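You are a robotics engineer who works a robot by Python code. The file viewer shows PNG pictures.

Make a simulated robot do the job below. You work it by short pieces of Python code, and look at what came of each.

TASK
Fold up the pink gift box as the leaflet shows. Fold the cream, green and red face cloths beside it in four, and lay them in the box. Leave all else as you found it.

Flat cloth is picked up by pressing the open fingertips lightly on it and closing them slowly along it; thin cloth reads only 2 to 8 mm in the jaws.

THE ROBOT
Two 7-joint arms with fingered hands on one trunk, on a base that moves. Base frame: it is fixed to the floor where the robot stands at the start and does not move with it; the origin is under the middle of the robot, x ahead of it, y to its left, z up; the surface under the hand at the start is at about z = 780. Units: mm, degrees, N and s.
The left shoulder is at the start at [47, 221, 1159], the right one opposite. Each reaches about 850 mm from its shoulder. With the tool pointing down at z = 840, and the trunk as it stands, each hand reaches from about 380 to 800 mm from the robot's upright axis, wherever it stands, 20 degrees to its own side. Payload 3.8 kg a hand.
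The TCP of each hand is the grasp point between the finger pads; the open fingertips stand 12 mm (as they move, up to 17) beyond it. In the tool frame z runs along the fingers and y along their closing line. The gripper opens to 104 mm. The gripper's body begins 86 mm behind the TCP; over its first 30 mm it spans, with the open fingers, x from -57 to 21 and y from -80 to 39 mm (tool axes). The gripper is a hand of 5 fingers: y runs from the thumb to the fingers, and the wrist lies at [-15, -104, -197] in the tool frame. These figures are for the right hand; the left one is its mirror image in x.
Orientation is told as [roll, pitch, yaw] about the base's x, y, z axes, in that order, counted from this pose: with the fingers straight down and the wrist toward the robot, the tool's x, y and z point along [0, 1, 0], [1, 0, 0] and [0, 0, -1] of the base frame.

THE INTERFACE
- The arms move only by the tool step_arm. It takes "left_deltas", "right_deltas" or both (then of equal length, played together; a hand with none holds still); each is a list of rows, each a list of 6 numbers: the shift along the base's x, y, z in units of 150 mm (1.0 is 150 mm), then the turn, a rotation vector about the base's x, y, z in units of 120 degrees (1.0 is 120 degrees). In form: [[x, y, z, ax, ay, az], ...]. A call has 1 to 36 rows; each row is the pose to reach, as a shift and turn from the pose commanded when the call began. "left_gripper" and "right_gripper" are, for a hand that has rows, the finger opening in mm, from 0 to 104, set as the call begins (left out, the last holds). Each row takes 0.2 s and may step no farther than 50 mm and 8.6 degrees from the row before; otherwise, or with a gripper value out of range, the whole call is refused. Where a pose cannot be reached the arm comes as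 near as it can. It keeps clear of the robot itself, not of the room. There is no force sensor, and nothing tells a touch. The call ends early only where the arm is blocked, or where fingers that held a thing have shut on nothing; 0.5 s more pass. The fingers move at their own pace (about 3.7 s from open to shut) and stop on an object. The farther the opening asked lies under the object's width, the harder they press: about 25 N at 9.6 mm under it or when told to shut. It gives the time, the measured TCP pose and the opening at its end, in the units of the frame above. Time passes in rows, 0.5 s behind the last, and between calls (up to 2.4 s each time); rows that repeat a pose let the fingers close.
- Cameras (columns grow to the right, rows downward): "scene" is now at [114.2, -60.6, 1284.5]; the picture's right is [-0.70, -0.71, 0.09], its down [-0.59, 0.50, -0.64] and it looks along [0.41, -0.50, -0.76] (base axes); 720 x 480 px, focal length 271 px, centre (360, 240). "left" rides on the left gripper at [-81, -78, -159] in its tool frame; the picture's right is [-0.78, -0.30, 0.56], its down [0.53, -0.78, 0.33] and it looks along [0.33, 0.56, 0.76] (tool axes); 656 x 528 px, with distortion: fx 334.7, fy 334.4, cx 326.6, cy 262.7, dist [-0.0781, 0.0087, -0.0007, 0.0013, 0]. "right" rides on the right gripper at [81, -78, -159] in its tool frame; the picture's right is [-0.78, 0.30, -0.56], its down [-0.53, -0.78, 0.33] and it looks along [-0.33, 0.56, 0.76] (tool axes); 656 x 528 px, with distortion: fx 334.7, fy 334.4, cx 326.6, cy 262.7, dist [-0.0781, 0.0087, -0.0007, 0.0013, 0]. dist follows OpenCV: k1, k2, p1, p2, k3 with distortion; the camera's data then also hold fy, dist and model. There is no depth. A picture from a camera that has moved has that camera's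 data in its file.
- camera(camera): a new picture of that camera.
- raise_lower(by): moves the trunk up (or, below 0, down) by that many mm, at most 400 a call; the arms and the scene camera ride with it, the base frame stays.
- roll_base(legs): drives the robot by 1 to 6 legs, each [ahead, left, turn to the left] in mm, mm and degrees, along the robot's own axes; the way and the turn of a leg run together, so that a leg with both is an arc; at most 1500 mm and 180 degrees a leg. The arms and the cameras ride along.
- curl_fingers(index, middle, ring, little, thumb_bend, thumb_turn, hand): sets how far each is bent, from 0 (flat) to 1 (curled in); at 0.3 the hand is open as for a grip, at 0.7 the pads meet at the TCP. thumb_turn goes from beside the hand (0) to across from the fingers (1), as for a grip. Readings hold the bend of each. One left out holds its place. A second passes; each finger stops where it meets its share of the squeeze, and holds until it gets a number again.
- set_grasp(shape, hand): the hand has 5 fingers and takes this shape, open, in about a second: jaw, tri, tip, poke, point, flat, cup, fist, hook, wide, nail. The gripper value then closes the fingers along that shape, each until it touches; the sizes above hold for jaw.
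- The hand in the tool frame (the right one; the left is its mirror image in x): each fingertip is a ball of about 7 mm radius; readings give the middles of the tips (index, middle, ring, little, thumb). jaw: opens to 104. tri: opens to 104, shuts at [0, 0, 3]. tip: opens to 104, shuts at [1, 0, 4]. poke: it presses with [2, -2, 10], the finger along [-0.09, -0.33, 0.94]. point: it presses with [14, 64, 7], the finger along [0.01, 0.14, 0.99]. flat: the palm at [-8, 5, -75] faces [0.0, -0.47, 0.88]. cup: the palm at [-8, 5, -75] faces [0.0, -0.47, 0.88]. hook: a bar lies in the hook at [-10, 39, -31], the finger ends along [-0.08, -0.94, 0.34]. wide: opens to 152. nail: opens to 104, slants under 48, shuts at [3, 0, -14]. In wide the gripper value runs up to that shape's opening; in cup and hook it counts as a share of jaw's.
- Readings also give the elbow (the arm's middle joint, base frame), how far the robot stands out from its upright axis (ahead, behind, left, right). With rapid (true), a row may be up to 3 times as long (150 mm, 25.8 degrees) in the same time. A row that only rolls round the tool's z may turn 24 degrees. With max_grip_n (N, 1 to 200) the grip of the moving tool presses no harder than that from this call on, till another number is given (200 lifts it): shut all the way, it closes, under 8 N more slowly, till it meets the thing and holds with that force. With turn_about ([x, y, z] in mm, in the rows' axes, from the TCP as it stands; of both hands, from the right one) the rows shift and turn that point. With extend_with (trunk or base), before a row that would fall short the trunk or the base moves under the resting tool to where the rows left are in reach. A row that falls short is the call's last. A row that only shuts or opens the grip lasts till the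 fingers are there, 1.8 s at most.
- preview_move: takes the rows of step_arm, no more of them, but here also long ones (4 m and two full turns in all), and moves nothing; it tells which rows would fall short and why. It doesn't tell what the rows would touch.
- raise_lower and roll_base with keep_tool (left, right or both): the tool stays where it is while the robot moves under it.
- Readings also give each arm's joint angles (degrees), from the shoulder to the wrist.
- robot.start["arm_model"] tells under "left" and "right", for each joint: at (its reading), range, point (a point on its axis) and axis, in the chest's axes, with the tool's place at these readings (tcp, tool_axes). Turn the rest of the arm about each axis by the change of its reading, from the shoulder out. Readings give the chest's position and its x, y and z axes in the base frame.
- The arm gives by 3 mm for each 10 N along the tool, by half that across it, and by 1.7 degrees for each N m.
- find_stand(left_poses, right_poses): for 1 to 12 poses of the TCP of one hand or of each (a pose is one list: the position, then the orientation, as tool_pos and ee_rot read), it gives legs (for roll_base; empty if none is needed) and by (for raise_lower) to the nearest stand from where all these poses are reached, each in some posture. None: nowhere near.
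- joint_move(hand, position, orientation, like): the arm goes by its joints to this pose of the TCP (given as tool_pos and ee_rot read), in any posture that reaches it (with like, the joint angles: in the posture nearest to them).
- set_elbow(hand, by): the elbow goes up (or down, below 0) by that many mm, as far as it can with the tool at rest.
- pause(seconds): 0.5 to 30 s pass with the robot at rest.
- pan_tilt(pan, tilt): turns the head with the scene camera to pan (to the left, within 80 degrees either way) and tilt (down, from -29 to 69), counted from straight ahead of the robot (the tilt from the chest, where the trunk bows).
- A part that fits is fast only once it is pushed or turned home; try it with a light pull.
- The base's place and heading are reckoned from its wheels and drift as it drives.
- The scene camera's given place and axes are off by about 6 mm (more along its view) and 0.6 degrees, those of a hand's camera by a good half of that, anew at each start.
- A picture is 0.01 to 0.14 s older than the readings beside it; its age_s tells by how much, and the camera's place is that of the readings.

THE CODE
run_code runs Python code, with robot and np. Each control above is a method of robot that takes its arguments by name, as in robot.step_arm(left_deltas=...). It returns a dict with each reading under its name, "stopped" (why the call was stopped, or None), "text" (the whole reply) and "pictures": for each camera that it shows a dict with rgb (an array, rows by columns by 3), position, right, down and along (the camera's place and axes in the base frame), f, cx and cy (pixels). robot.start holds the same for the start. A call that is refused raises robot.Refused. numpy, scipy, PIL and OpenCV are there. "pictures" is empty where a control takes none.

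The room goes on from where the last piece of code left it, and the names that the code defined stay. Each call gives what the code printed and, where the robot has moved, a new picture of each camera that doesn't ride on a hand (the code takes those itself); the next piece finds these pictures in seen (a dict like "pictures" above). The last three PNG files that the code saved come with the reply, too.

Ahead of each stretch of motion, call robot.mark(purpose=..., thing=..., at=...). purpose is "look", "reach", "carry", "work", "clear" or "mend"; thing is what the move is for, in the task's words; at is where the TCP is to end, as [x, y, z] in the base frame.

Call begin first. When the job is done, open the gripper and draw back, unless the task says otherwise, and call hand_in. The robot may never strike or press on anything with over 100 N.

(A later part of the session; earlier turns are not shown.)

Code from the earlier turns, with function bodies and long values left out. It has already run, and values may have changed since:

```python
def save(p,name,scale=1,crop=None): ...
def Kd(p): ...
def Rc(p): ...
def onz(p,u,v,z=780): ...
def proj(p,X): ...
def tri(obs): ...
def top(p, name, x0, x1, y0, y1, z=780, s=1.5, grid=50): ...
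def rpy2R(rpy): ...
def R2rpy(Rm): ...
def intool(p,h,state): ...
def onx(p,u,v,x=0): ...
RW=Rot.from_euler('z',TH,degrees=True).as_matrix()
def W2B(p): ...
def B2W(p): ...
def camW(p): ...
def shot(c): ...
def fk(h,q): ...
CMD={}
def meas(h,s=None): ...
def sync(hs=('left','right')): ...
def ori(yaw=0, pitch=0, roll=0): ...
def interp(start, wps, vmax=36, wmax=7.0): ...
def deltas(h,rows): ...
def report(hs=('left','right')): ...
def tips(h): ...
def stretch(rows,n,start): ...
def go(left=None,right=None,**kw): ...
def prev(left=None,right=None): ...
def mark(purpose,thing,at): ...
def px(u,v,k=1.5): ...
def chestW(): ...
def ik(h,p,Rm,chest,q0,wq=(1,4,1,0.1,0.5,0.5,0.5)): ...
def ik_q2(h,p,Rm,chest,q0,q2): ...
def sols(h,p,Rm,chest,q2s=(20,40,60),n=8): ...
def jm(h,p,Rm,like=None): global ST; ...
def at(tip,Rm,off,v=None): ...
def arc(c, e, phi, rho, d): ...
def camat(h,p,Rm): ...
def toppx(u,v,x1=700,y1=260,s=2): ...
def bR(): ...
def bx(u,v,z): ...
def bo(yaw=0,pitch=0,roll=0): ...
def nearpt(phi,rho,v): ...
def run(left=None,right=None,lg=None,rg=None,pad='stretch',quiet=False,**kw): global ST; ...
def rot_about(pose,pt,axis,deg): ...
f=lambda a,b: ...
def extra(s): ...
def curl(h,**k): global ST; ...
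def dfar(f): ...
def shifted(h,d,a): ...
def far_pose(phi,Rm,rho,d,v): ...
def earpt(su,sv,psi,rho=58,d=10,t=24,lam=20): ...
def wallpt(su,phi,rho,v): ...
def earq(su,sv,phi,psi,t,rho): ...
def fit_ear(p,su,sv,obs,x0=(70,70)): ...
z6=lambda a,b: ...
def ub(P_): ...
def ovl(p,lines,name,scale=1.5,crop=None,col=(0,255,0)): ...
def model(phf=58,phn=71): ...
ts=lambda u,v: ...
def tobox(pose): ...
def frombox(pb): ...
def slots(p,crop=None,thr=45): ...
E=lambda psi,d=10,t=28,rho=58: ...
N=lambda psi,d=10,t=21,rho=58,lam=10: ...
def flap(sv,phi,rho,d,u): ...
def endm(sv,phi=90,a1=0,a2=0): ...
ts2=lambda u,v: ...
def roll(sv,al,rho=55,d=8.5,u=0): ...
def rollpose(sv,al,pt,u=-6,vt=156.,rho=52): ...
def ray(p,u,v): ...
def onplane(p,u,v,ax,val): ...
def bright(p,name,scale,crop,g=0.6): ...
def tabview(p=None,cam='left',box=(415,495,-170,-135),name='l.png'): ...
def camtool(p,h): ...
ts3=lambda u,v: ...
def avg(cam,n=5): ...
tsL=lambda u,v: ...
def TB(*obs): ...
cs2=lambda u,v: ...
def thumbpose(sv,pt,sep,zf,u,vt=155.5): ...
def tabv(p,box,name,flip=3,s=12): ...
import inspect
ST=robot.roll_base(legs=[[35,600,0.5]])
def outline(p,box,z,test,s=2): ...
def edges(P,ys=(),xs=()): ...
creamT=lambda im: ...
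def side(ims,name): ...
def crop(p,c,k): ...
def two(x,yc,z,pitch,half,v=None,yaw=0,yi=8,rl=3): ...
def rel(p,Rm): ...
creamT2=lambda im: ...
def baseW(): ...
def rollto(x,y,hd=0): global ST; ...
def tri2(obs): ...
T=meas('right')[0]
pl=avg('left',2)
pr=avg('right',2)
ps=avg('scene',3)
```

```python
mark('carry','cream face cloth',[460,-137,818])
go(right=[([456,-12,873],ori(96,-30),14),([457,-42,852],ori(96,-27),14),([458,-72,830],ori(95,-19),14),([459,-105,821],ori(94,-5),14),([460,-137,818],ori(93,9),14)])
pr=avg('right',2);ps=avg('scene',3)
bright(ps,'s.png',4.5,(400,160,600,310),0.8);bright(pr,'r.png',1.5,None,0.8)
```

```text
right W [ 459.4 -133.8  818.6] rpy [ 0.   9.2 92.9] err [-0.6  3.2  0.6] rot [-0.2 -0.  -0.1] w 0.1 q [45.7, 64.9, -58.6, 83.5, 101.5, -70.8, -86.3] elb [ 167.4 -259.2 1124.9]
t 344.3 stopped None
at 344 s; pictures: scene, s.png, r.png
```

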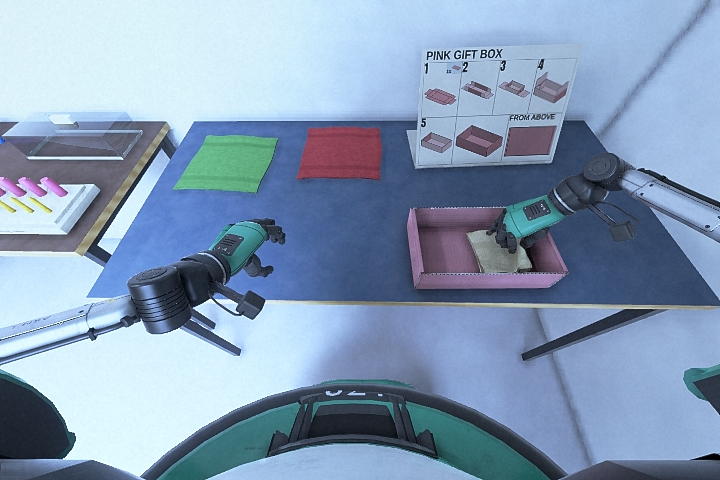

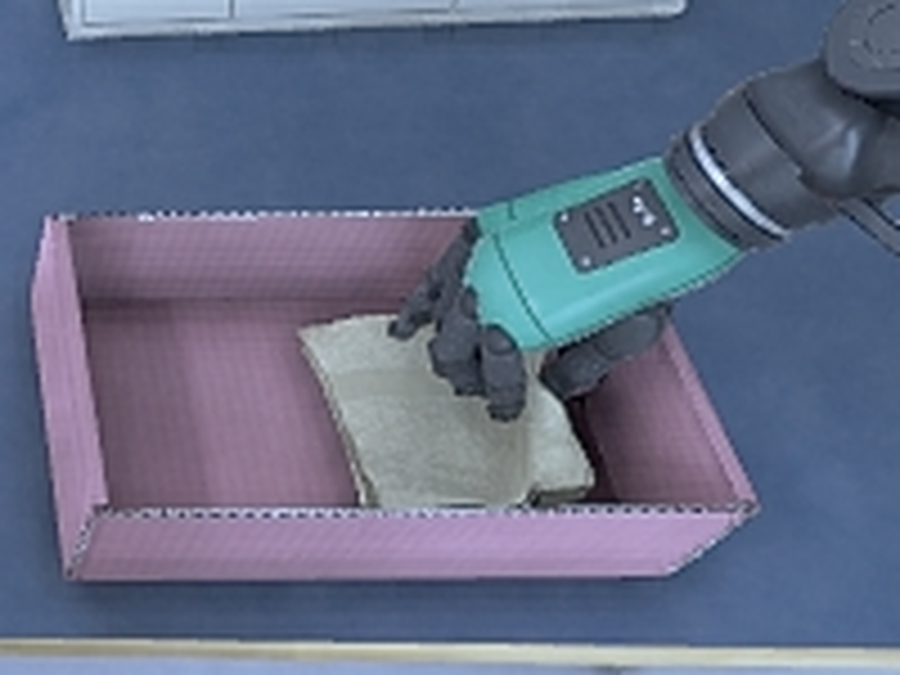

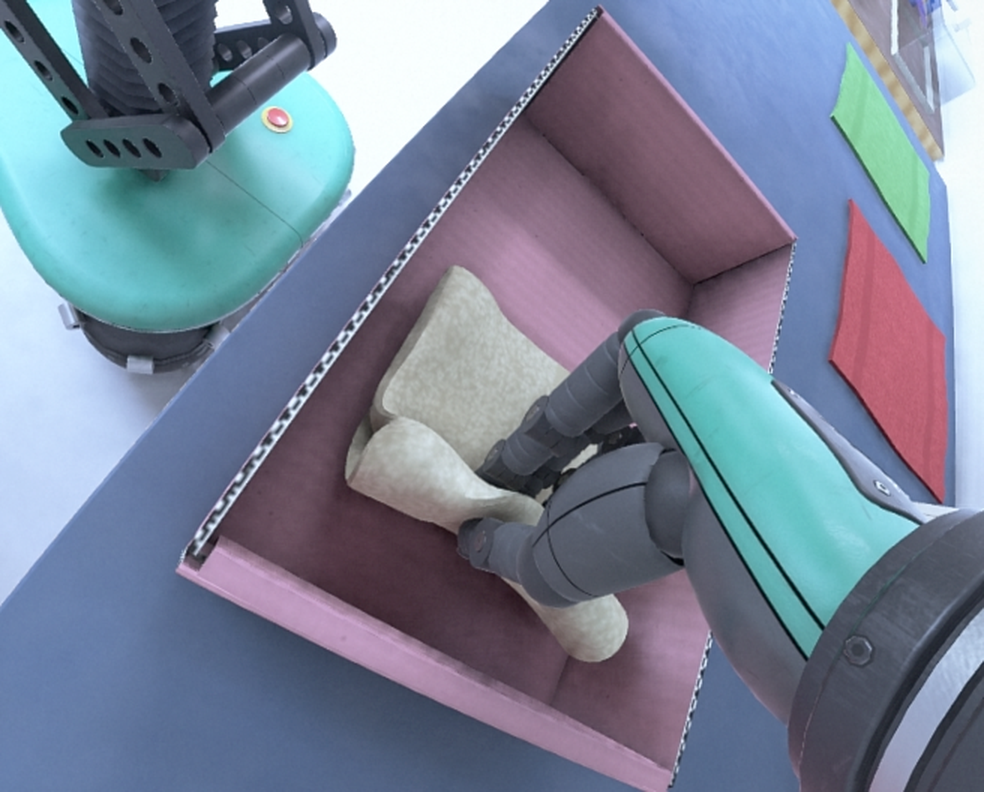

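```python
p0,Ra=CMD['right']
mark('clear','cream face cloth',[480,-70,935])
go(right=[(p0+[0,0,1],Ra),(p0+[0,0,3],Ra),(p0+[0,0,6],Ra),(p0+[0,-1,12],Ra),(p0+[0,-4,28],Ra),(p0+[0,-6,70],ori(90,4),21),([480,-70,935],ori(62,-5),30)],rg=50)
pr=avg('right',2);ps=avg('scene',3)
bright(ps,'s.png',4.5,(400,160,600,310),0.8);bright(pr,'r.png',1.5,None,0.8)
```

```text
right W [479.9 -66.3 935.3] rpy [-0.1 -5.1 61.9] err [-0.1  3.7  0.3] rot [ 0.  -0.1 -0.1] w 49.8 q [43.6, 77.5, -50.6, 104.6, 109.7, -51.7, -50.9] elb [ 127.6 -285.8 1170. ]
t 347.5 stopped None
at 347 s; pictures: scene, s.png, r.png
```

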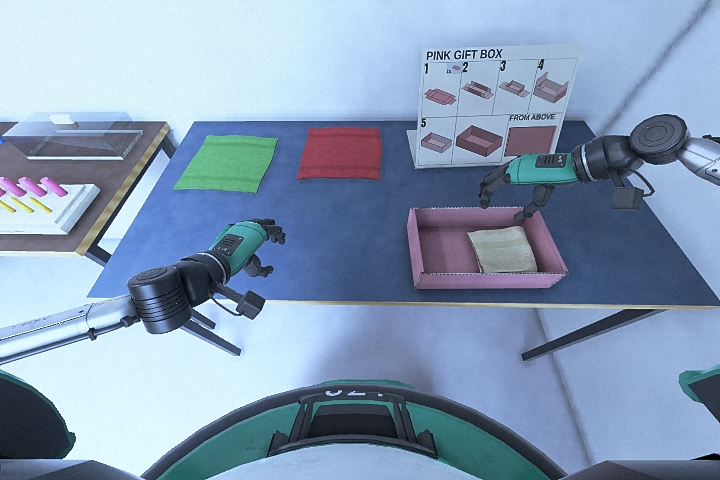

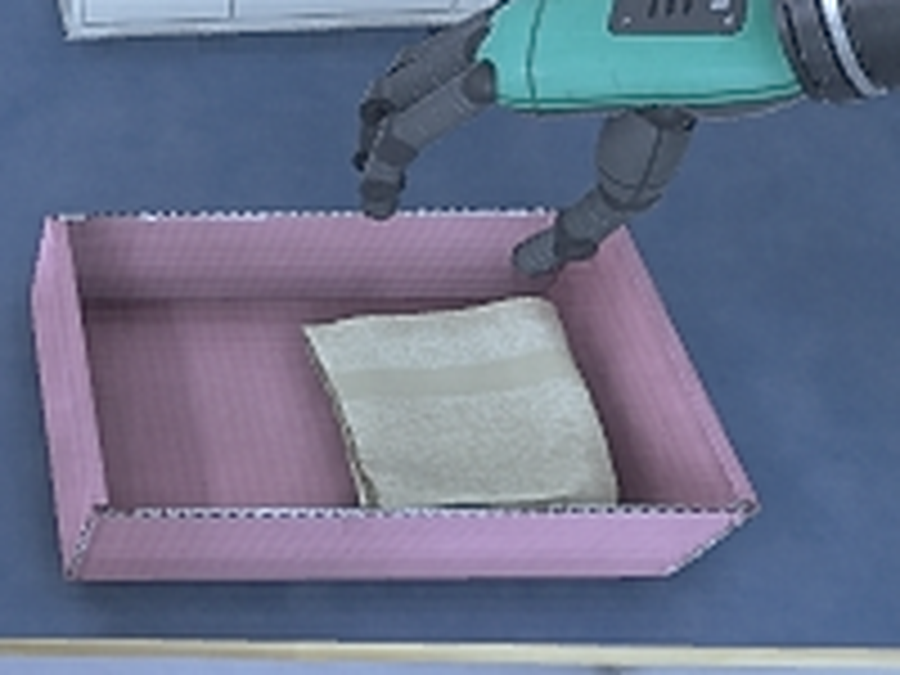

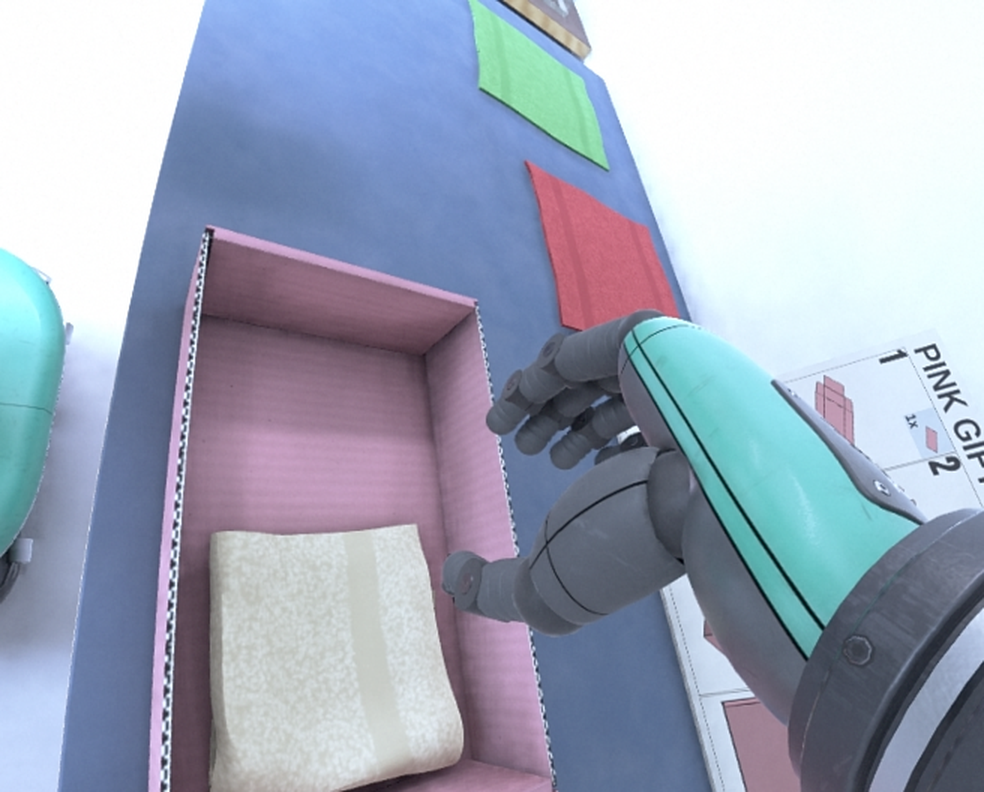

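```python
top(ps,'t.png',660,1050,120,820,z=784,s=1.9)
(bx0,by0),h0=baseW()
def reach_test(xr,yr_l,yr_r,z=795):
    l=(np.array([bx0+xr,by0+yr_l,z]),ori(-10,-1.2,-3));r=(np.array([bx0+xr,by0+yr_r,z]),ori(10,-1.0,3))
    print('rel',xr,yr_l,yr_r)
    prev(left=[(l[0]+[0,0,40],l[1]),l],right=[(r[0]+[0,0,40],r[1]),r])
for xr in (720,750,780,810):
    reach_test(xr,100,-100)
def pose6(p,Rm): return [float(x) for x in W2B(p)]+[float(x) for x in R2rpy(RW@Rm)]
print(robot.find_stand(left_poses=[pose6([875,385,795],ori(-10,-1,-3))],right_poses=[pose6([870,190,795],ori(10,-1,3))])['text'])
print(ST['chest position'],ST['trunk travel left (down, up)'],ST['stands out'])
```

```text
rel 720 100 -100
left hand would fall short: row 6 (row 6: the arm is stretched; short by 30.0 mm and 0.0 degrees; the last pose is in reach with the trunk moved by -100.0 mm; with extend_with the robot looks for a place from which the rows are in reach)
right hand would fall short: row 6 (row 6: the arm is stretched; short by 40.0 mm and 0.0 degrees; the last pose is in reach with the trunk moved by -100.0 mm; with extend_with the robot looks for a place from which the rows are in reach)
left fingertips at the last pose, as now bent (base frame): [[833.0, 54.0, 792.0], [841.0, 69.0, 791.0], [849.0, 85.0, 794.0], [857.0, 97.0, 805.0], [784.0, 87.0, 791.0]]
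right fingertips at the last pose, as now bent (base frame): [[782.0, -114.0, 792.0], [779.0, -131.0, 791.0], [778.0, -148.0, 794.0], [777.0, -164.0, 805.0], [716.0, -111.0, 791.0]]
rel 750 100 -100
left hand would fall short: row 5, 6 (row 5: the arm is stretched; short by 25.0 mm and 1.0 degrees; the last pose is in reach with the trunk moved by -150.0 mm; with extend_with the robot looks for a place from which the rows are in reach)
right hand would fall short: row 5, 6 (row 5: the arm is stretched; short by 35.0 mm and 5.0 degrees; the last pose is in reach with the trunk moved by -150.0 mm; with extend_with the robot looks for a place from which the rows are in reach)
left fingertips at the last pose, as now bent (base frame): [[862.0, 45.0, 792.0], [870.0, 60.0, 791.0], [877.0, 76.0, 794.0], [886.0, 88.0, 805.0], [812.0, 78.0, 791.0]]
right fingertips at the last pose, as now bent (base frame): [[810.0, -124.0, 792.0], [808.0, -140.0, 791.0], [807.0, -158.0, 794.0], [805.0, -173.0, 805.0], [745.0, -121.0, 791.0]]
rel 780 100 -100
left hand would fall short: row 6, 7 (row 6: the arm is stretched; short by 51.0 mm and 3.0 degrees; the last pose is in reach with the trunk moved by -200.0 mm; with extend_with the robot looks for a place from which the rows are in reach)
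right hand would fall short: row 5, 6, 7 (row 5: the arm is stretched; short by 12.0 mm and 2.0 degrees; the last pose is in reach with the trunk moved by -250.0 mm; with extend_with the robot looks for a place from which the rows are in reach)
left fingertips at the last pose, as now bent (base frame): [[890.0, 36.0, 792.0], [898.0, 51.0, 791.0], [906.0, 66.0, 794.0], [914.0, 79.0, 805.0], [841.0, 69.0, 791.0]]
right fingertips at the last pose, as now bent (base frame): [[839.0, -133.0, 792.0], [837.0, -150.0, 791.0], [835.0, -167.0, 794.0], [834.0, -182.0, 805.0], [774.0, -130.0, 791.0]]
rel 810 100 -100
left hand would fall short: row 5, 6, 7 (row 5: the arm is stretched; short by 5.0 mm and 0.0 degrees; the last pose is in reach with the trunk moved by -200.0 mm; with extend_with the robot looks for a place from which the rows are in reach)
right hand would fall short: row 5, 6, 7 (row 5: the arm is stretched; short by 32.0 mm and 4.0 degrees; the last pose is in reach with the trunk moved by -200.0 mm; with extend_with the robot looks for a place from which the rows are in reach)
left fingertips at the last pose, as now bent (base frame): [[919.0, 27.0, 792.0], [927.0, 42.0, 791.0], [935.0, 57.0, 794.0], [943.0, 69.0, 805.0], [869.0, 60.0, 791.0]]
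right fingertips at the last pose, as now bent (base frame): [[867.0, -142.0, 792.0], [865.0, -159.0, 791.0], [864.0, -176.0, 794.0], [862.0, -191.0, 805.0], [802.0, -139.0, 791.0]]
legs: [[150.0, 75.0, 0.0]]
by: -200.0
[85.3, 199.1, 1226.1] [-298.0, 159.0] [520.0, 350.0, 570.0, 570.0]
at 347 s; pictures: scene, t.png
```

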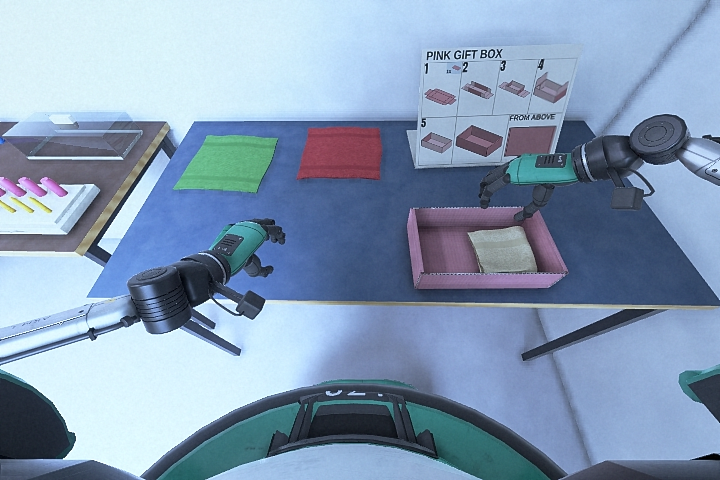

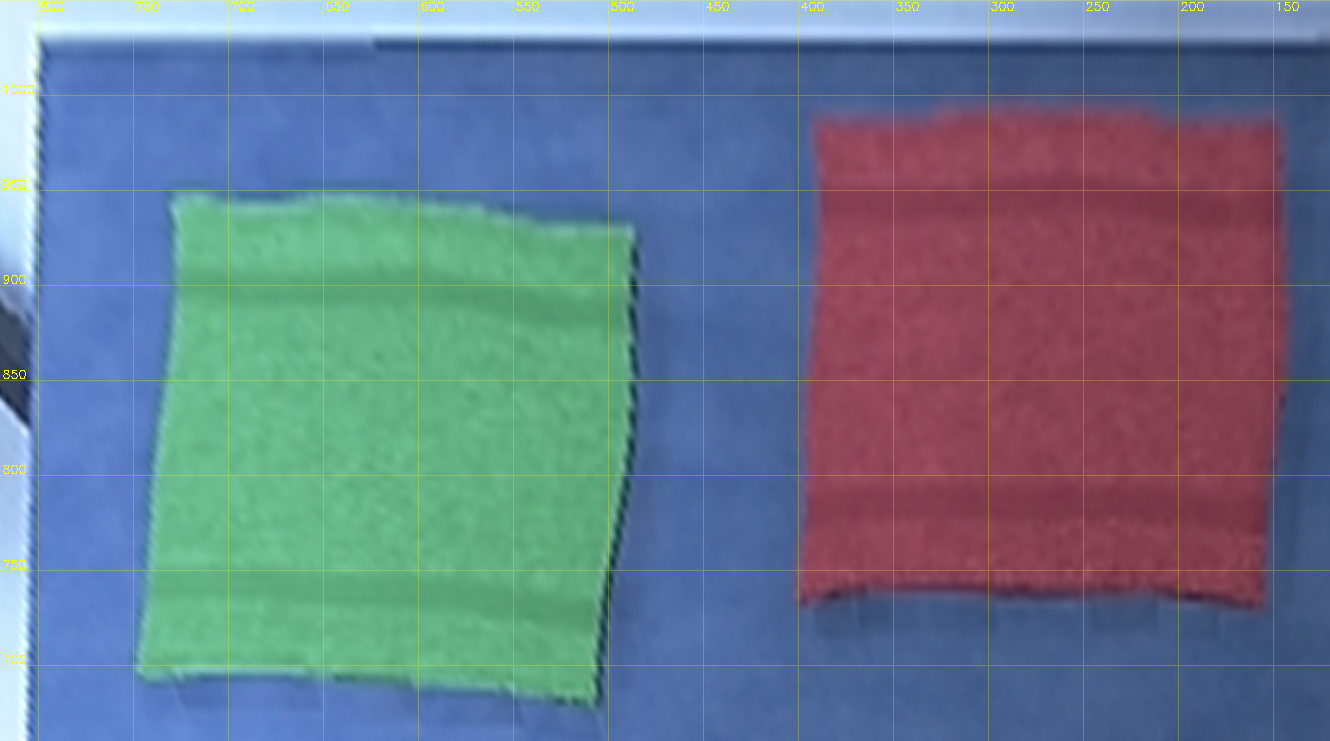

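```python
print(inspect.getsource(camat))
c341=camat('right',(np.array([454.9,24.8,886.5]),ori(96.1,-29.8)))
c344=camat('right',(np.array([459.4,-133.8,818.6]),ori(92.9,9.2)))
```

```text
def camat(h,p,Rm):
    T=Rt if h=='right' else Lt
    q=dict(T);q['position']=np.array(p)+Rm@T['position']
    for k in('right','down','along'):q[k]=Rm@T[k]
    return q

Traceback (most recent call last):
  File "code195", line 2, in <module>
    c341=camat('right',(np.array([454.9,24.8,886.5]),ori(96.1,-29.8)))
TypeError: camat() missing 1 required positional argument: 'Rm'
at 347 s; pictures: none, as the robot has not moved
```

```python
c341=camat('right',np.array([454.9,24.8,886.5]),ori(96.1,-29.8))
c344=camat('right',np.array([459.4,-133.8,818.6]),ori(92.9,9.2))
print('lower bar far end',tri2([(c341,px(75,335,1.3)),(c344,px(315,35,1.5))]))
print('estop',tri2([(c341,px(25,404,1.3)),(c344,px(276,119,1.5))]))
for Y in (280,300,320):
    r=ray(c341,*px(165,135,1.3));o=c341['position'];print('upper far end at Y',Y,o+r*(Y-o[1])/r[1])
print('upper vs scene',tri2([(c341,px(160,137,1.3)),(ps,px(455,600,1.5))]))
print('lower vs scene',tri2([(c341,px(75,335,1.3)),(ps,px(455,600,1.5))]))
bright(ps,'s.png',4,(240,360,480,480),0.6)
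print(robot.start.get('chest position'),robot.start.get('chest axes'),robot.start.get('trunk travel left (down, up)'))
```

```text
lower bar far end (array([ 69.8, 504.8, 303.5]), [0.5, 0.6])
estop (array([ 72.8, 428.8, 163.9]), [1.4, 1.4])
upper far end at Y 280 [186.8 280.  816.4]
upper far end at Y 300 [176.8 300.  808.2]
upper far end at Y 320 [166.9 320.  800. ]
upper vs scene (array([170.1, 311.9, 799.2]), [2.2, 1.5])
lower vs scene (array([172.8, 355.7, 482.2]), [16.1, 9.7])
[7.2, 0.0, 1163.9] [[0.9918, 0.0, -0.1278], [0.0, 1.0, 0.0001], [0.1278, -0.0001, 0.9918]] [-236.0, 220.0]
at 347 s; pictures: s.png
```

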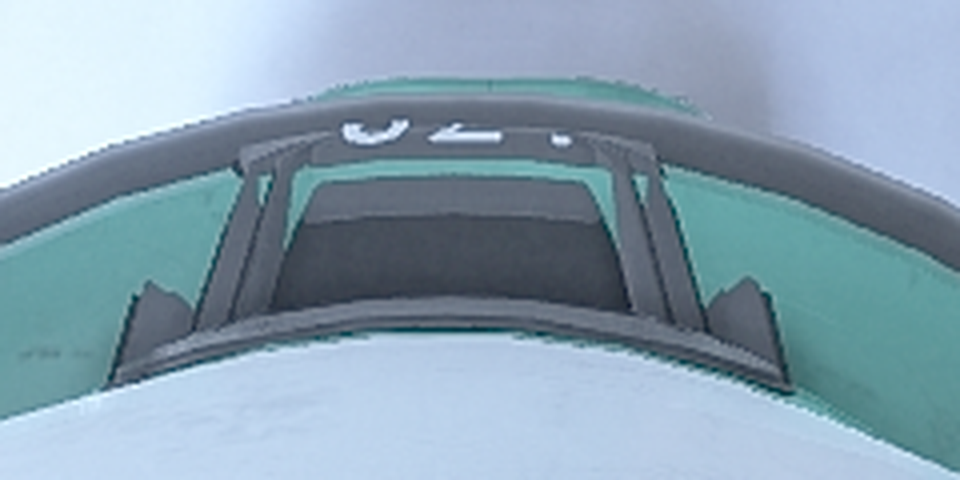

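```python
(bx0,by0),h0=baseW()
mark('reach','green face cloth',[695,515,890])
go(left=[([bx0+590,by0+115,890],ori(-12,-6,-3))],right=[([bx0+590,by0-115,890],ori(12,-6,3))],lg=60,rg=60)
rollto(108,628)
ST=robot.raise_lower(by=-150,keep_tool='both');print(extra(ST),ST['stopped'],ST['chest position'],ST['chest axes'],ST['stands out']);sync();report()
pl=avg('left',3);pr=avg('right',3);ps=avg('scene',3)
save(ps,'s.png',1.5)
side([top(p,None,660,990,470,810,z=784,s=1.5) for p in (ps,pl,pr)],'t.png')
```

```text
left W [619.2 332.8 889.3] rpy [ -3.3  -6.  -11.9] err [ 0.2  2.7 -0.7] rot [-0.3  0.1  0.1] w 58.9 q [48.9, 37.2, -54.9, 93.3, 33.5, -57.5, 38.4] elb [ 248.6  593.3 1061.1]
right W [619.8 103.1 889.3] rpy [ 2.8 -5.7 12.2] err [ 0.7  3.  -0.7] rot [-0.3  0.3  0.2] w 59.1 q [53.2, 37.5, -60.5, 92.3, 34.9, -56.5, 40.9] elb [ 256.2 -163.5 1074. ]
t 350.0 stopped None
 None (array([104.7, 625.1]), 0.10000000000000142)
left W [692.9 744.9 890. ] rpy [ -3.2  -6.  -11.6] err [0. 0. 0.] rot [0. 0. 0.] w 58.9 q [48.8, 37.2, -54.9, 93.3, 33.5, -57.5, 38.4] elb [ 321.  1005.4 1061. ]
right W [695.1 514.9 889.5] rpy [ 2.9 -5.7 12.5] err [0. 0. 0.] rot [0. 0. 0.] w 59.1 q [53.2, 37.5, -60.5, 92.3, 34.9, -56.5, 40.9] elb [ 332.7  248.6 1074. ]
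t 352.7 stopped None
 None [331.3, 552.3, 1069.1] [[0.9233, -0.295, -0.246], [0.3043, 0.9526, 0.0], [0.2343, -0.0748, 0.9693]] [660.0, 340.0, 480.0, 480.0]
left W [692.7 746.8 890.6] rpy [ -3.3  -6.2 -11.6] err [0. 0. 0.] rot [0. 0. 0.] w 58.9 q [67.3, 41.5, -44.1, 112.7, 43.9, -81.7, 40.2] elb [ 383.4 1026.2  937.1]
right W [694.9 516.8 891.3] rpy [ 2.7 -5.8 12.5] err [0. 0. 0.] rot [0. 0. 0.] w 59.1 q [71.6, 42.3, -49.1, 111.6, 45.7, -80.2, 41.9] elb [391.4 226.6 951. ]
t 355.7 stopped None
at 356 s; pictures: scene, s.png, t.png
```

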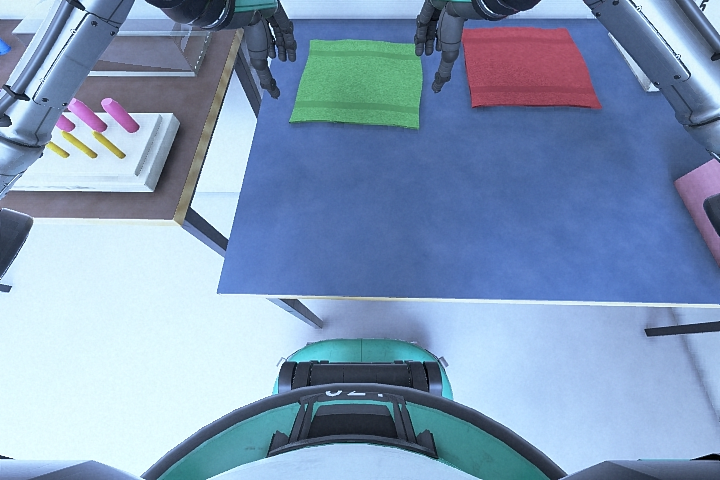

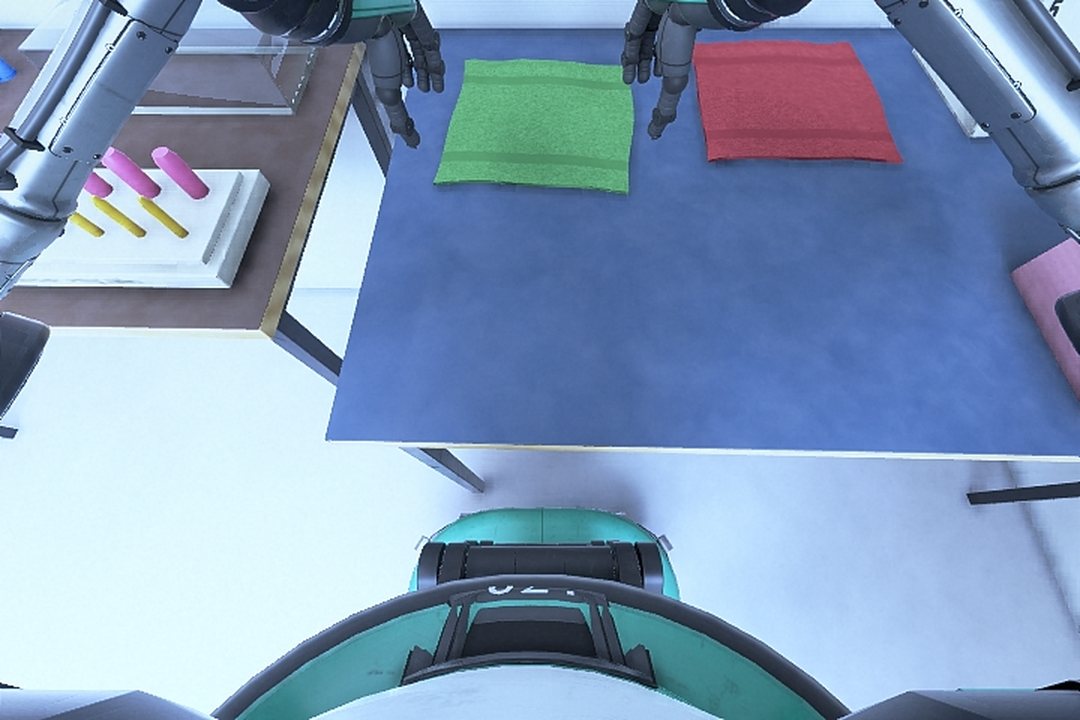

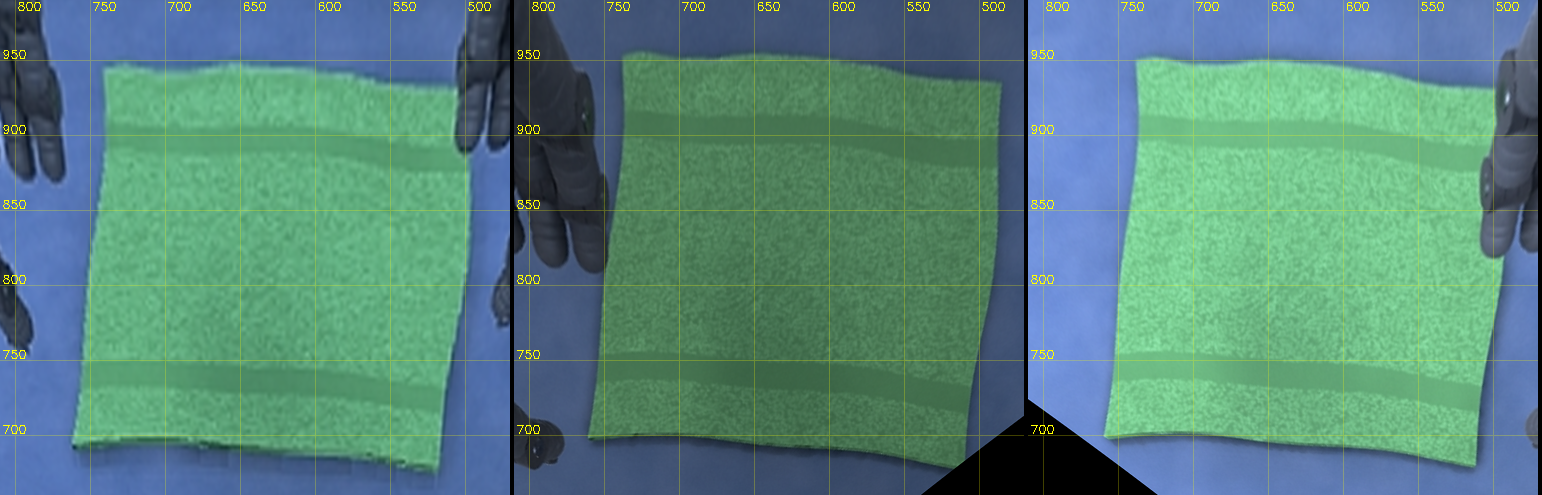

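```python
greenT=lambda im:(im[...,1]>im[...,2]+15)&(im[...,1]>im[...,0]+15)
for n,p in (('s',ps),('l',pl),('r',pr)):
    P=outline(p,(660,990,470,810),784,greenT);print(n);edges(P,ys=(522,620,720),xs=(770,810,825,860))
for uv in [(262,328),(230,288),(258,170),(182,236),(200,192),(158,152)]:
    print(uv,[onz(ps,*px(*uv),z) for z in (780,820,860)])
```

```text
s
 Y 522 X 677.5 930.0 mid 803.75 len 252.5
 Y 620 X 689.5 943.0 mid 816.25 len 253.5
 Y 720 X 696.0 943.5 mid 819.75 len 247.5
 X 770 Y 507.0 753.0 mid 630.0 len 246.0
 X 810 Y 500.0 749.5 mid 624.75 len 249.5
 X 825 Y 499.0 747.5 mid 623.25 len 248.5
 X 860 Y 498.5 742.5 mid 620.5 len 244.0
l
 Y 522 X 679.5 936.0 mid 807.75 len 256.5
 Y 620 X 693.0 951.0 mid 822.0 len 258.0
 Y 720 X 700.5 954.0 mid 827.25 len 253.5
 X 770 Y 498.5 752.0 mid 625.25 len 253.5
 X 810 Y 491.0 749.0 mid 620.0 len 258.0
 X 825 Y 490.0 747.0 mid 618.5 len 257.0
 X 860 Y 488.5 741.0 mid 614.75 len 252.5
r
 Y 522 X 680.5 931.0 mid 805.75 len 250.5
 Y 620 X 694.0 947.0 mid 820.5 len 253.0
 Y 720 X 701.0 950.5 mid 825.75 len 249.5
 X 770 Y 501.0 750.5 mid 625.75 len 249.5
 X 810 Y 494.5 748.0 mid 621.25 len 253.5
 X 825 Y 508.0 746.0 mid 627.0 len 238.0
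 X 860 Y 508.5 740.5 mid 624.5 len 232.0
(262, 328) [array([488.4, 922.9, 780. ]), array([466.8, 891.9, 820. ]), array([445.2, 860.9, 860. ])]
(230, 288) [array([538.8, 972.4, 780. ]), array([511.9, 936.2, 820. ]), array([485., 900., 860.])]
(258, 170) [array([719.8, 992.1, 780. ]), array([674. , 953.8, 820. ]), array([628.1, 915.6, 860. ])]
(182, 236) [array([ 611.9, 1051.9,  780. ]), array([ 577.4, 1007.3,  820. ]), array([542.8, 962.8, 860. ])]
(200, 192) [array([ 681.7, 1054.1,  780. ]), array([ 639.9, 1009.4,  820. ]), array([598. , 964.6, 860. ])]
(158, 152) [array([ 752.6, 1133.8,  780. ]), array([ 703.3, 1080.7,  820. ]), array([ 654. , 1027.6,  860. ])]
at 356 s; pictures: none, as the robot has not moved
```

```python
RR=ori(3.3,-1.0,3);RL=ori(-14.7,-1.6,-3)
PR=np.array([812,521,798.]);PL=np.array([832,718,799.])
mark('reach','green face cloth',PR)
go(left=[(PL+[-12,2,35],RL),(PL+[0,0,10],RL,16),(PL,RL,5)],right=[(PR+[-12,-1,35],RR),(PR+[0,0,10],RR,16),(PR,RR,5)])
print(tips('left'),tips('right'))
pl=avg('left',3);pr=avg('right',3);ps=avg('scene',3)
side([top(p,None,660,990,470,810,z=784,s=1.5) for p in (ps,pl,pr)],'t.png')
side([crop(pl,(490,0,620,110),5),crop(pr,(40,0,170,110),5)],'t2.png')
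```

```text
left W [832.6 718.5 798.5] rpy [ -3.2  -1.5 -14.4] err [ 0.6  0.5 -0.5] rot [-0.2  0.1  0.3] w 59.0 q [75.9, 18.7, -49.9, 64.1, 43.1, -64.4, 19.3] elb [443.7 920.8 942. ]
right W [812.7 521.6 796.6] rpy [ 2.9 -1.   3.5] err [ 0.7  0.6 -1.4] rot [-0.1 -0.   0.2] w 59.1 q [75.6, 24.3, -55.6, 73.8, 38.5, -68.8, 37.6] elb [436.6 308.  942.1]
t 357.8 stopped None
[[867.2 703.1 795.9]
 [871.7 719.7 794.8]
 [875.6 736.7 798. ]
 [881.6 750.3 808.9]
 [795.8 727.  793.6]] [[849.5 529.9 792.6]
 [850.7 512.7 792.4]
 [852.  496.7 795.9]
 [855.4 480.1 807.4]
 [774.9 518.7 793.6]]
at 358 s; pictures: scene, t.png, t2.png
```

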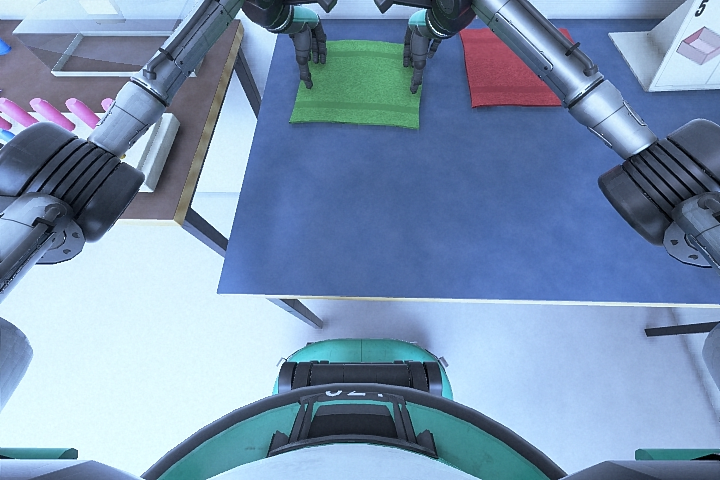

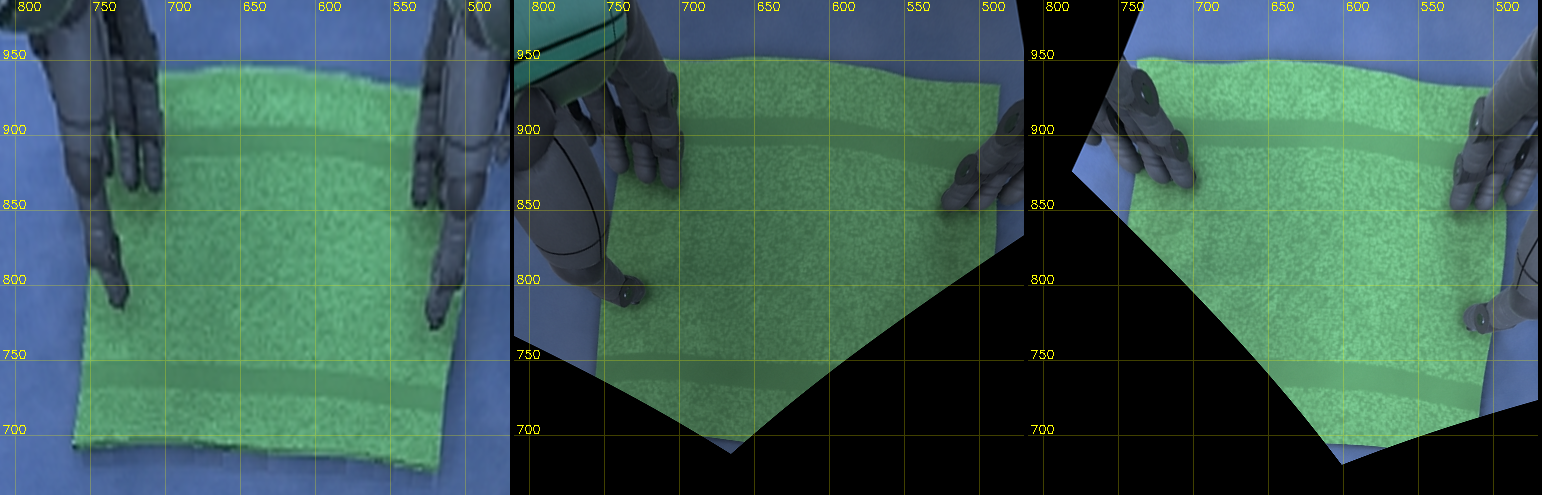

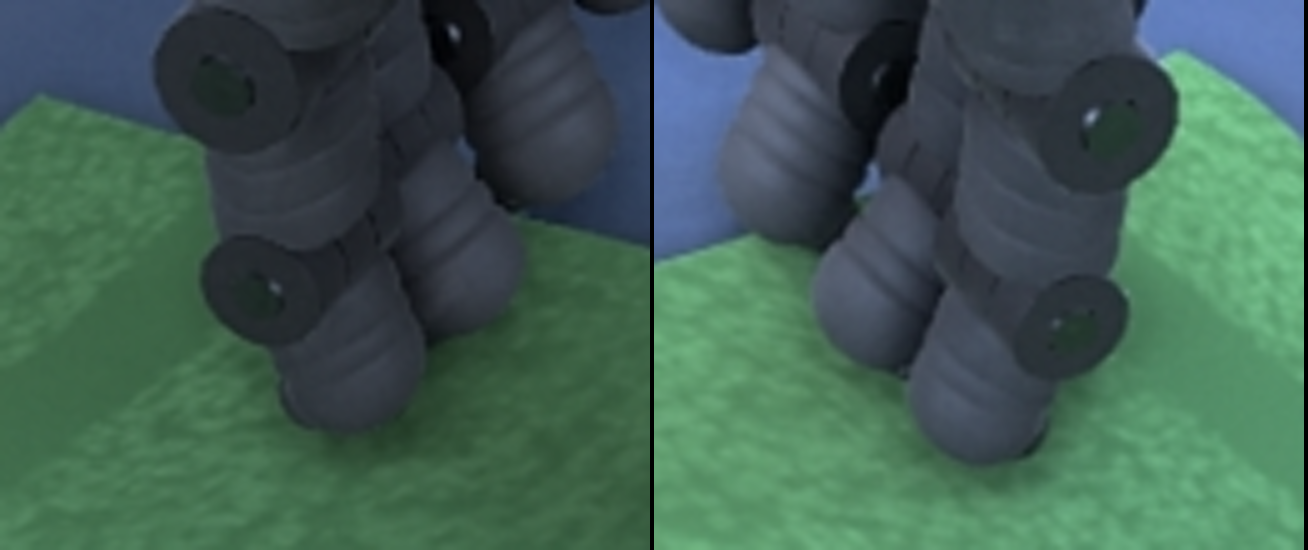

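```python
PR[2]=794.3;PL[2]=795.0
go(left=[(PL,RL)],right=[(PR,RR)])
print(tips('left'),tips('right'))
```

```text
left W [831.9 718.3 797.9] rpy [ -3.2  -1.6 -14.8] err [-0.1  0.3  2.9] rot [-0.2  0.1 -0.1] w 61.1 q [75.7, 18.6, -49.9, 63.8, 43.4, -64.1, 18.6] elb [444.  920.8 940.9]
right W [812.5 521.5 795.3] rpy [ 2.9 -1.1  3.6] err [0.5 0.5 1. ] rot [-0.1 -0.1  0.3] w 59.3 q [75.4, 24.2, -55.6, 73.6, 38.3, -68.4, 37.5] elb [435.4 309.  941.1]
t 358.4 stopped None
[[866.5 702.7 795.4]
 [871.1 719.2 794.2]
 [875.1 736.1 797.5]
 [881.1 749.8 808.3]
 [796.3 727.4 793.8]] [[849.3 529.9 791.4]
 [850.6 512.7 791.1]
 [851.8 496.7 794.6]
 [855.2 480.1 806.2]
 [774.7 518.6 792.2]]
at 358 s; pictures: scene
```

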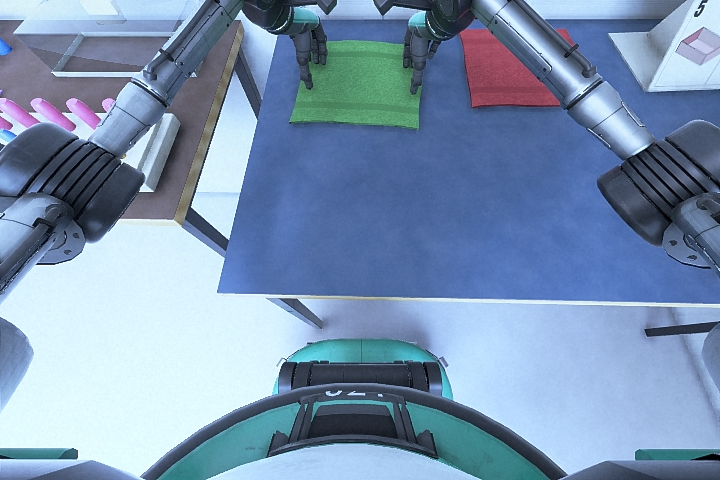

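```python
RR=ori(3.3,-1.5,3);PR[2]=794.0
mark('work','green face cloth',PR)
run(left=[(PL,RL)]*10,right=[(PR,RR)]*10,lg=0,rg=0,max_grip_n=15)
print(np.array(ST['left_fingertips']),np.array(ST['right_fingertips']))
pl=avg('left',3);pr=avg('right',3);ps=avg('scene',3)
side([top(p,None,660,990,470,810,z=784,s=1.5) for p in (ps,pl,pr)],'t.png')
save(pl,'l.png',1.3);save(pr,'r.png',1.3)
```

```text
left W [831.7 717.5 798.7] rpy [ -3.3  -1.7 -14.9] err [-0.3 -0.5  3.7] rot [-0.3 -0.  -0.2] w 3.0 q [75.7, 18.6, -49.8, 64.0, 43.4, -64.0, 18.6] elb [444.  920.8 940.9]
right W [811.9 522.7 796.4] rpy [ 3.  -1.8  3.4] err [-0.1  1.7  2.4] rot [ 0.  -0.3  0.1] w 0.0 q [75.1, 24.5, -55.6, 74.4, 37.7, -68.2, 38.3] elb [434.9 307.3 940.2]
t 360.9 stopped None
[[ -6.9   9.5   4.6]
 [  9.4  11.7   5.3]
 [ 27.4   1.1   1.4]
 [ 43.2   3.  -12.6]
 [ -0.2 -16.8   4.4]] [[  5.9   5.7   5.2]
 [-11.    9.4   5.3]
 [-28.3   6.8  -0.1]
 [-42.9   1.4 -12. ]
 [  0.2 -15.3   4.1]]
at 361 s; pictures: scene, t.png, l.png, r.png
```

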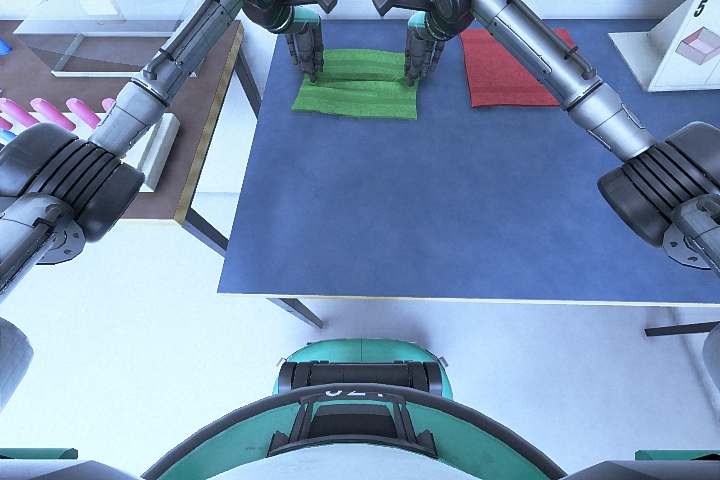

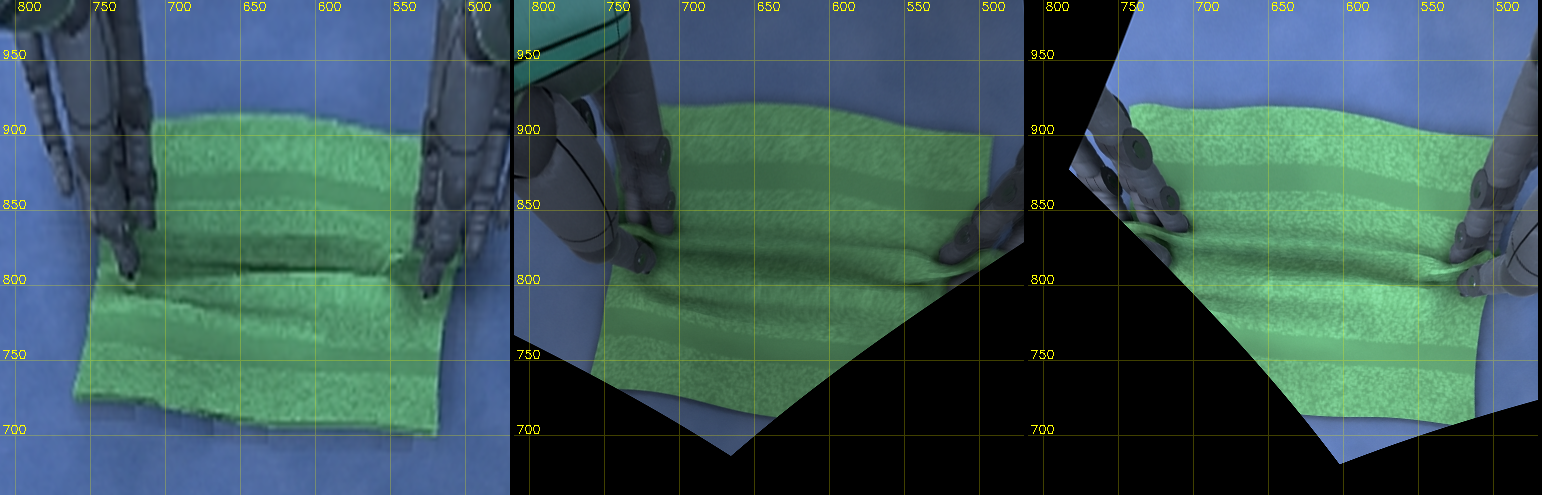

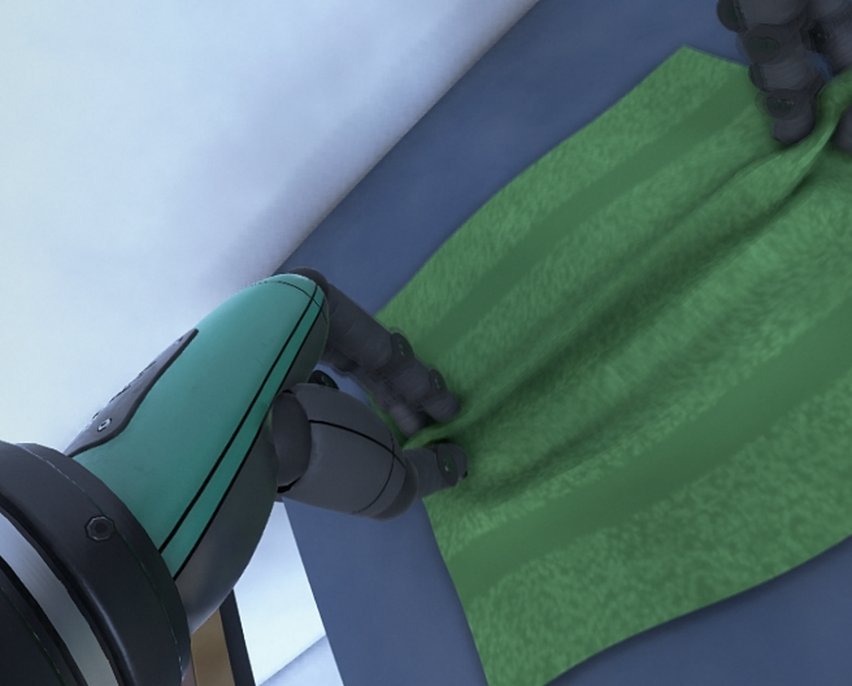

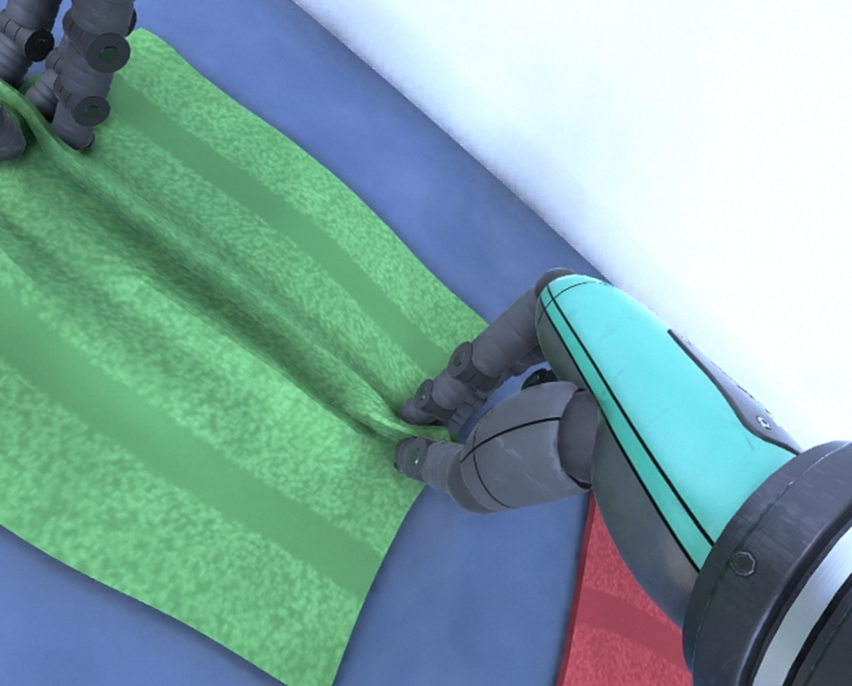

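```python
def laypath(xf,yc,half=100,v=16):
    return [two(xf+dx,yc,z,pt,half+dh,v) for dx,z,pt,dh in [(102,892,-14,0),(84,877,-19,1),(64,862,-23,1.5),(45,846,-27,1.5),(27,830,-30,1.5),(11,816,-32,1.5),(0,809,-32,1.5)]]
up=[((PL+[-1,0,16],RL,8),(PR+[-1,0,16],RR,8)),two(800,619,885,-6,99.3,22,yaw=-4),two(760,618,915,-8,99.3,25,yaw=-2),two(690,616,915,-11,99.5,25)]
lp=laypath(560,615)
prev(left=[p[0] for p in up+lp],right=[p[1] for p in up+lp])
mark('work','green face cloth',up[-1][1][0])
go(left=[p[0] for p in up],right=[p[1] for p in up])
print(np.array(ST['left_fingertips']),np.array(ST['right_fingertips']))
pl=shot('left');pr=shot('right');ps=shot('scene')
save(pl,'l.png',1.3);save(pr,'r.png',1.3)
```

```text
left hand would fall short: row 27 (row 27: joint 4 at its end (1 is at the shoulder); short by 6.0 mm and 0.0 degrees; the last pose is in reach with the trunk moved by 50.0 mm; with extend_with the robot looks for a place from which the rows are in reach)
right hand would fall short: row 25, 26, 27 (row 25: joint 4 at its end (1 is at the shoulder); short by 6.0 mm and 0.0 degrees; the last pose is in reach with the trunk moved by 50.0 mm; with extend_with the robot looks for a place from which the rows are in reach)
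left fingertips at the last pose, as now bent (base frame): [[756.0, 502.0, 807.0], [765.0, 518.0, 807.0], [766.0, 535.0, 806.0], [768.0, 551.0, 818.0], [742.0, 517.0, 796.0]]
right fingertips at the last pose, as now bent (base frame): [[696.0, 324.0, 806.0], [698.0, 306.0, 807.0], [686.0, 291.0, 807.0], [679.0, 276.0, 817.0], [681.0, 321.0, 797.0]]
left W [690.  715.3 914.5] rpy [ -3.1 -11.   -8.1] err [-0.  -0.2 -0.5] rot [-0.1  0.  -0.1] w 0.0 q [69.5, 37.2, -46.4, 115.8, 36.1, -85.4, 47.8] elb [ 398.8 1008.   937. ]
right W [690.1 517.7 913.6] rpy [  3.  -11.1   8.1] err [ 0.1  1.2 -1.4] rot [ 0.  -0.1  0.1] w 0.0 q [71.2, 43.2, -48.3, 116.9, 40.0, -81.8, 48.7] elb [387.5 222.2 952. ]
t 364.5 stopped None
[[ -8.4   3.9   4. ]
 [ 10.7   8.6   5. ]
 [ 28.1   0.6   1.2]
 [ 43.4   2.6 -11.8]
 [  0.7 -12.6   3.9]] [[  4.1   6.4   5.1]
 [-10.8  10.1   6. ]
 [-27.7   0.   -0.1]
 [-42.9   1.4 -12. ]
 [  1.  -10.8   3.9]]
at 365 s; pictures: scene, l.png, r.png
```

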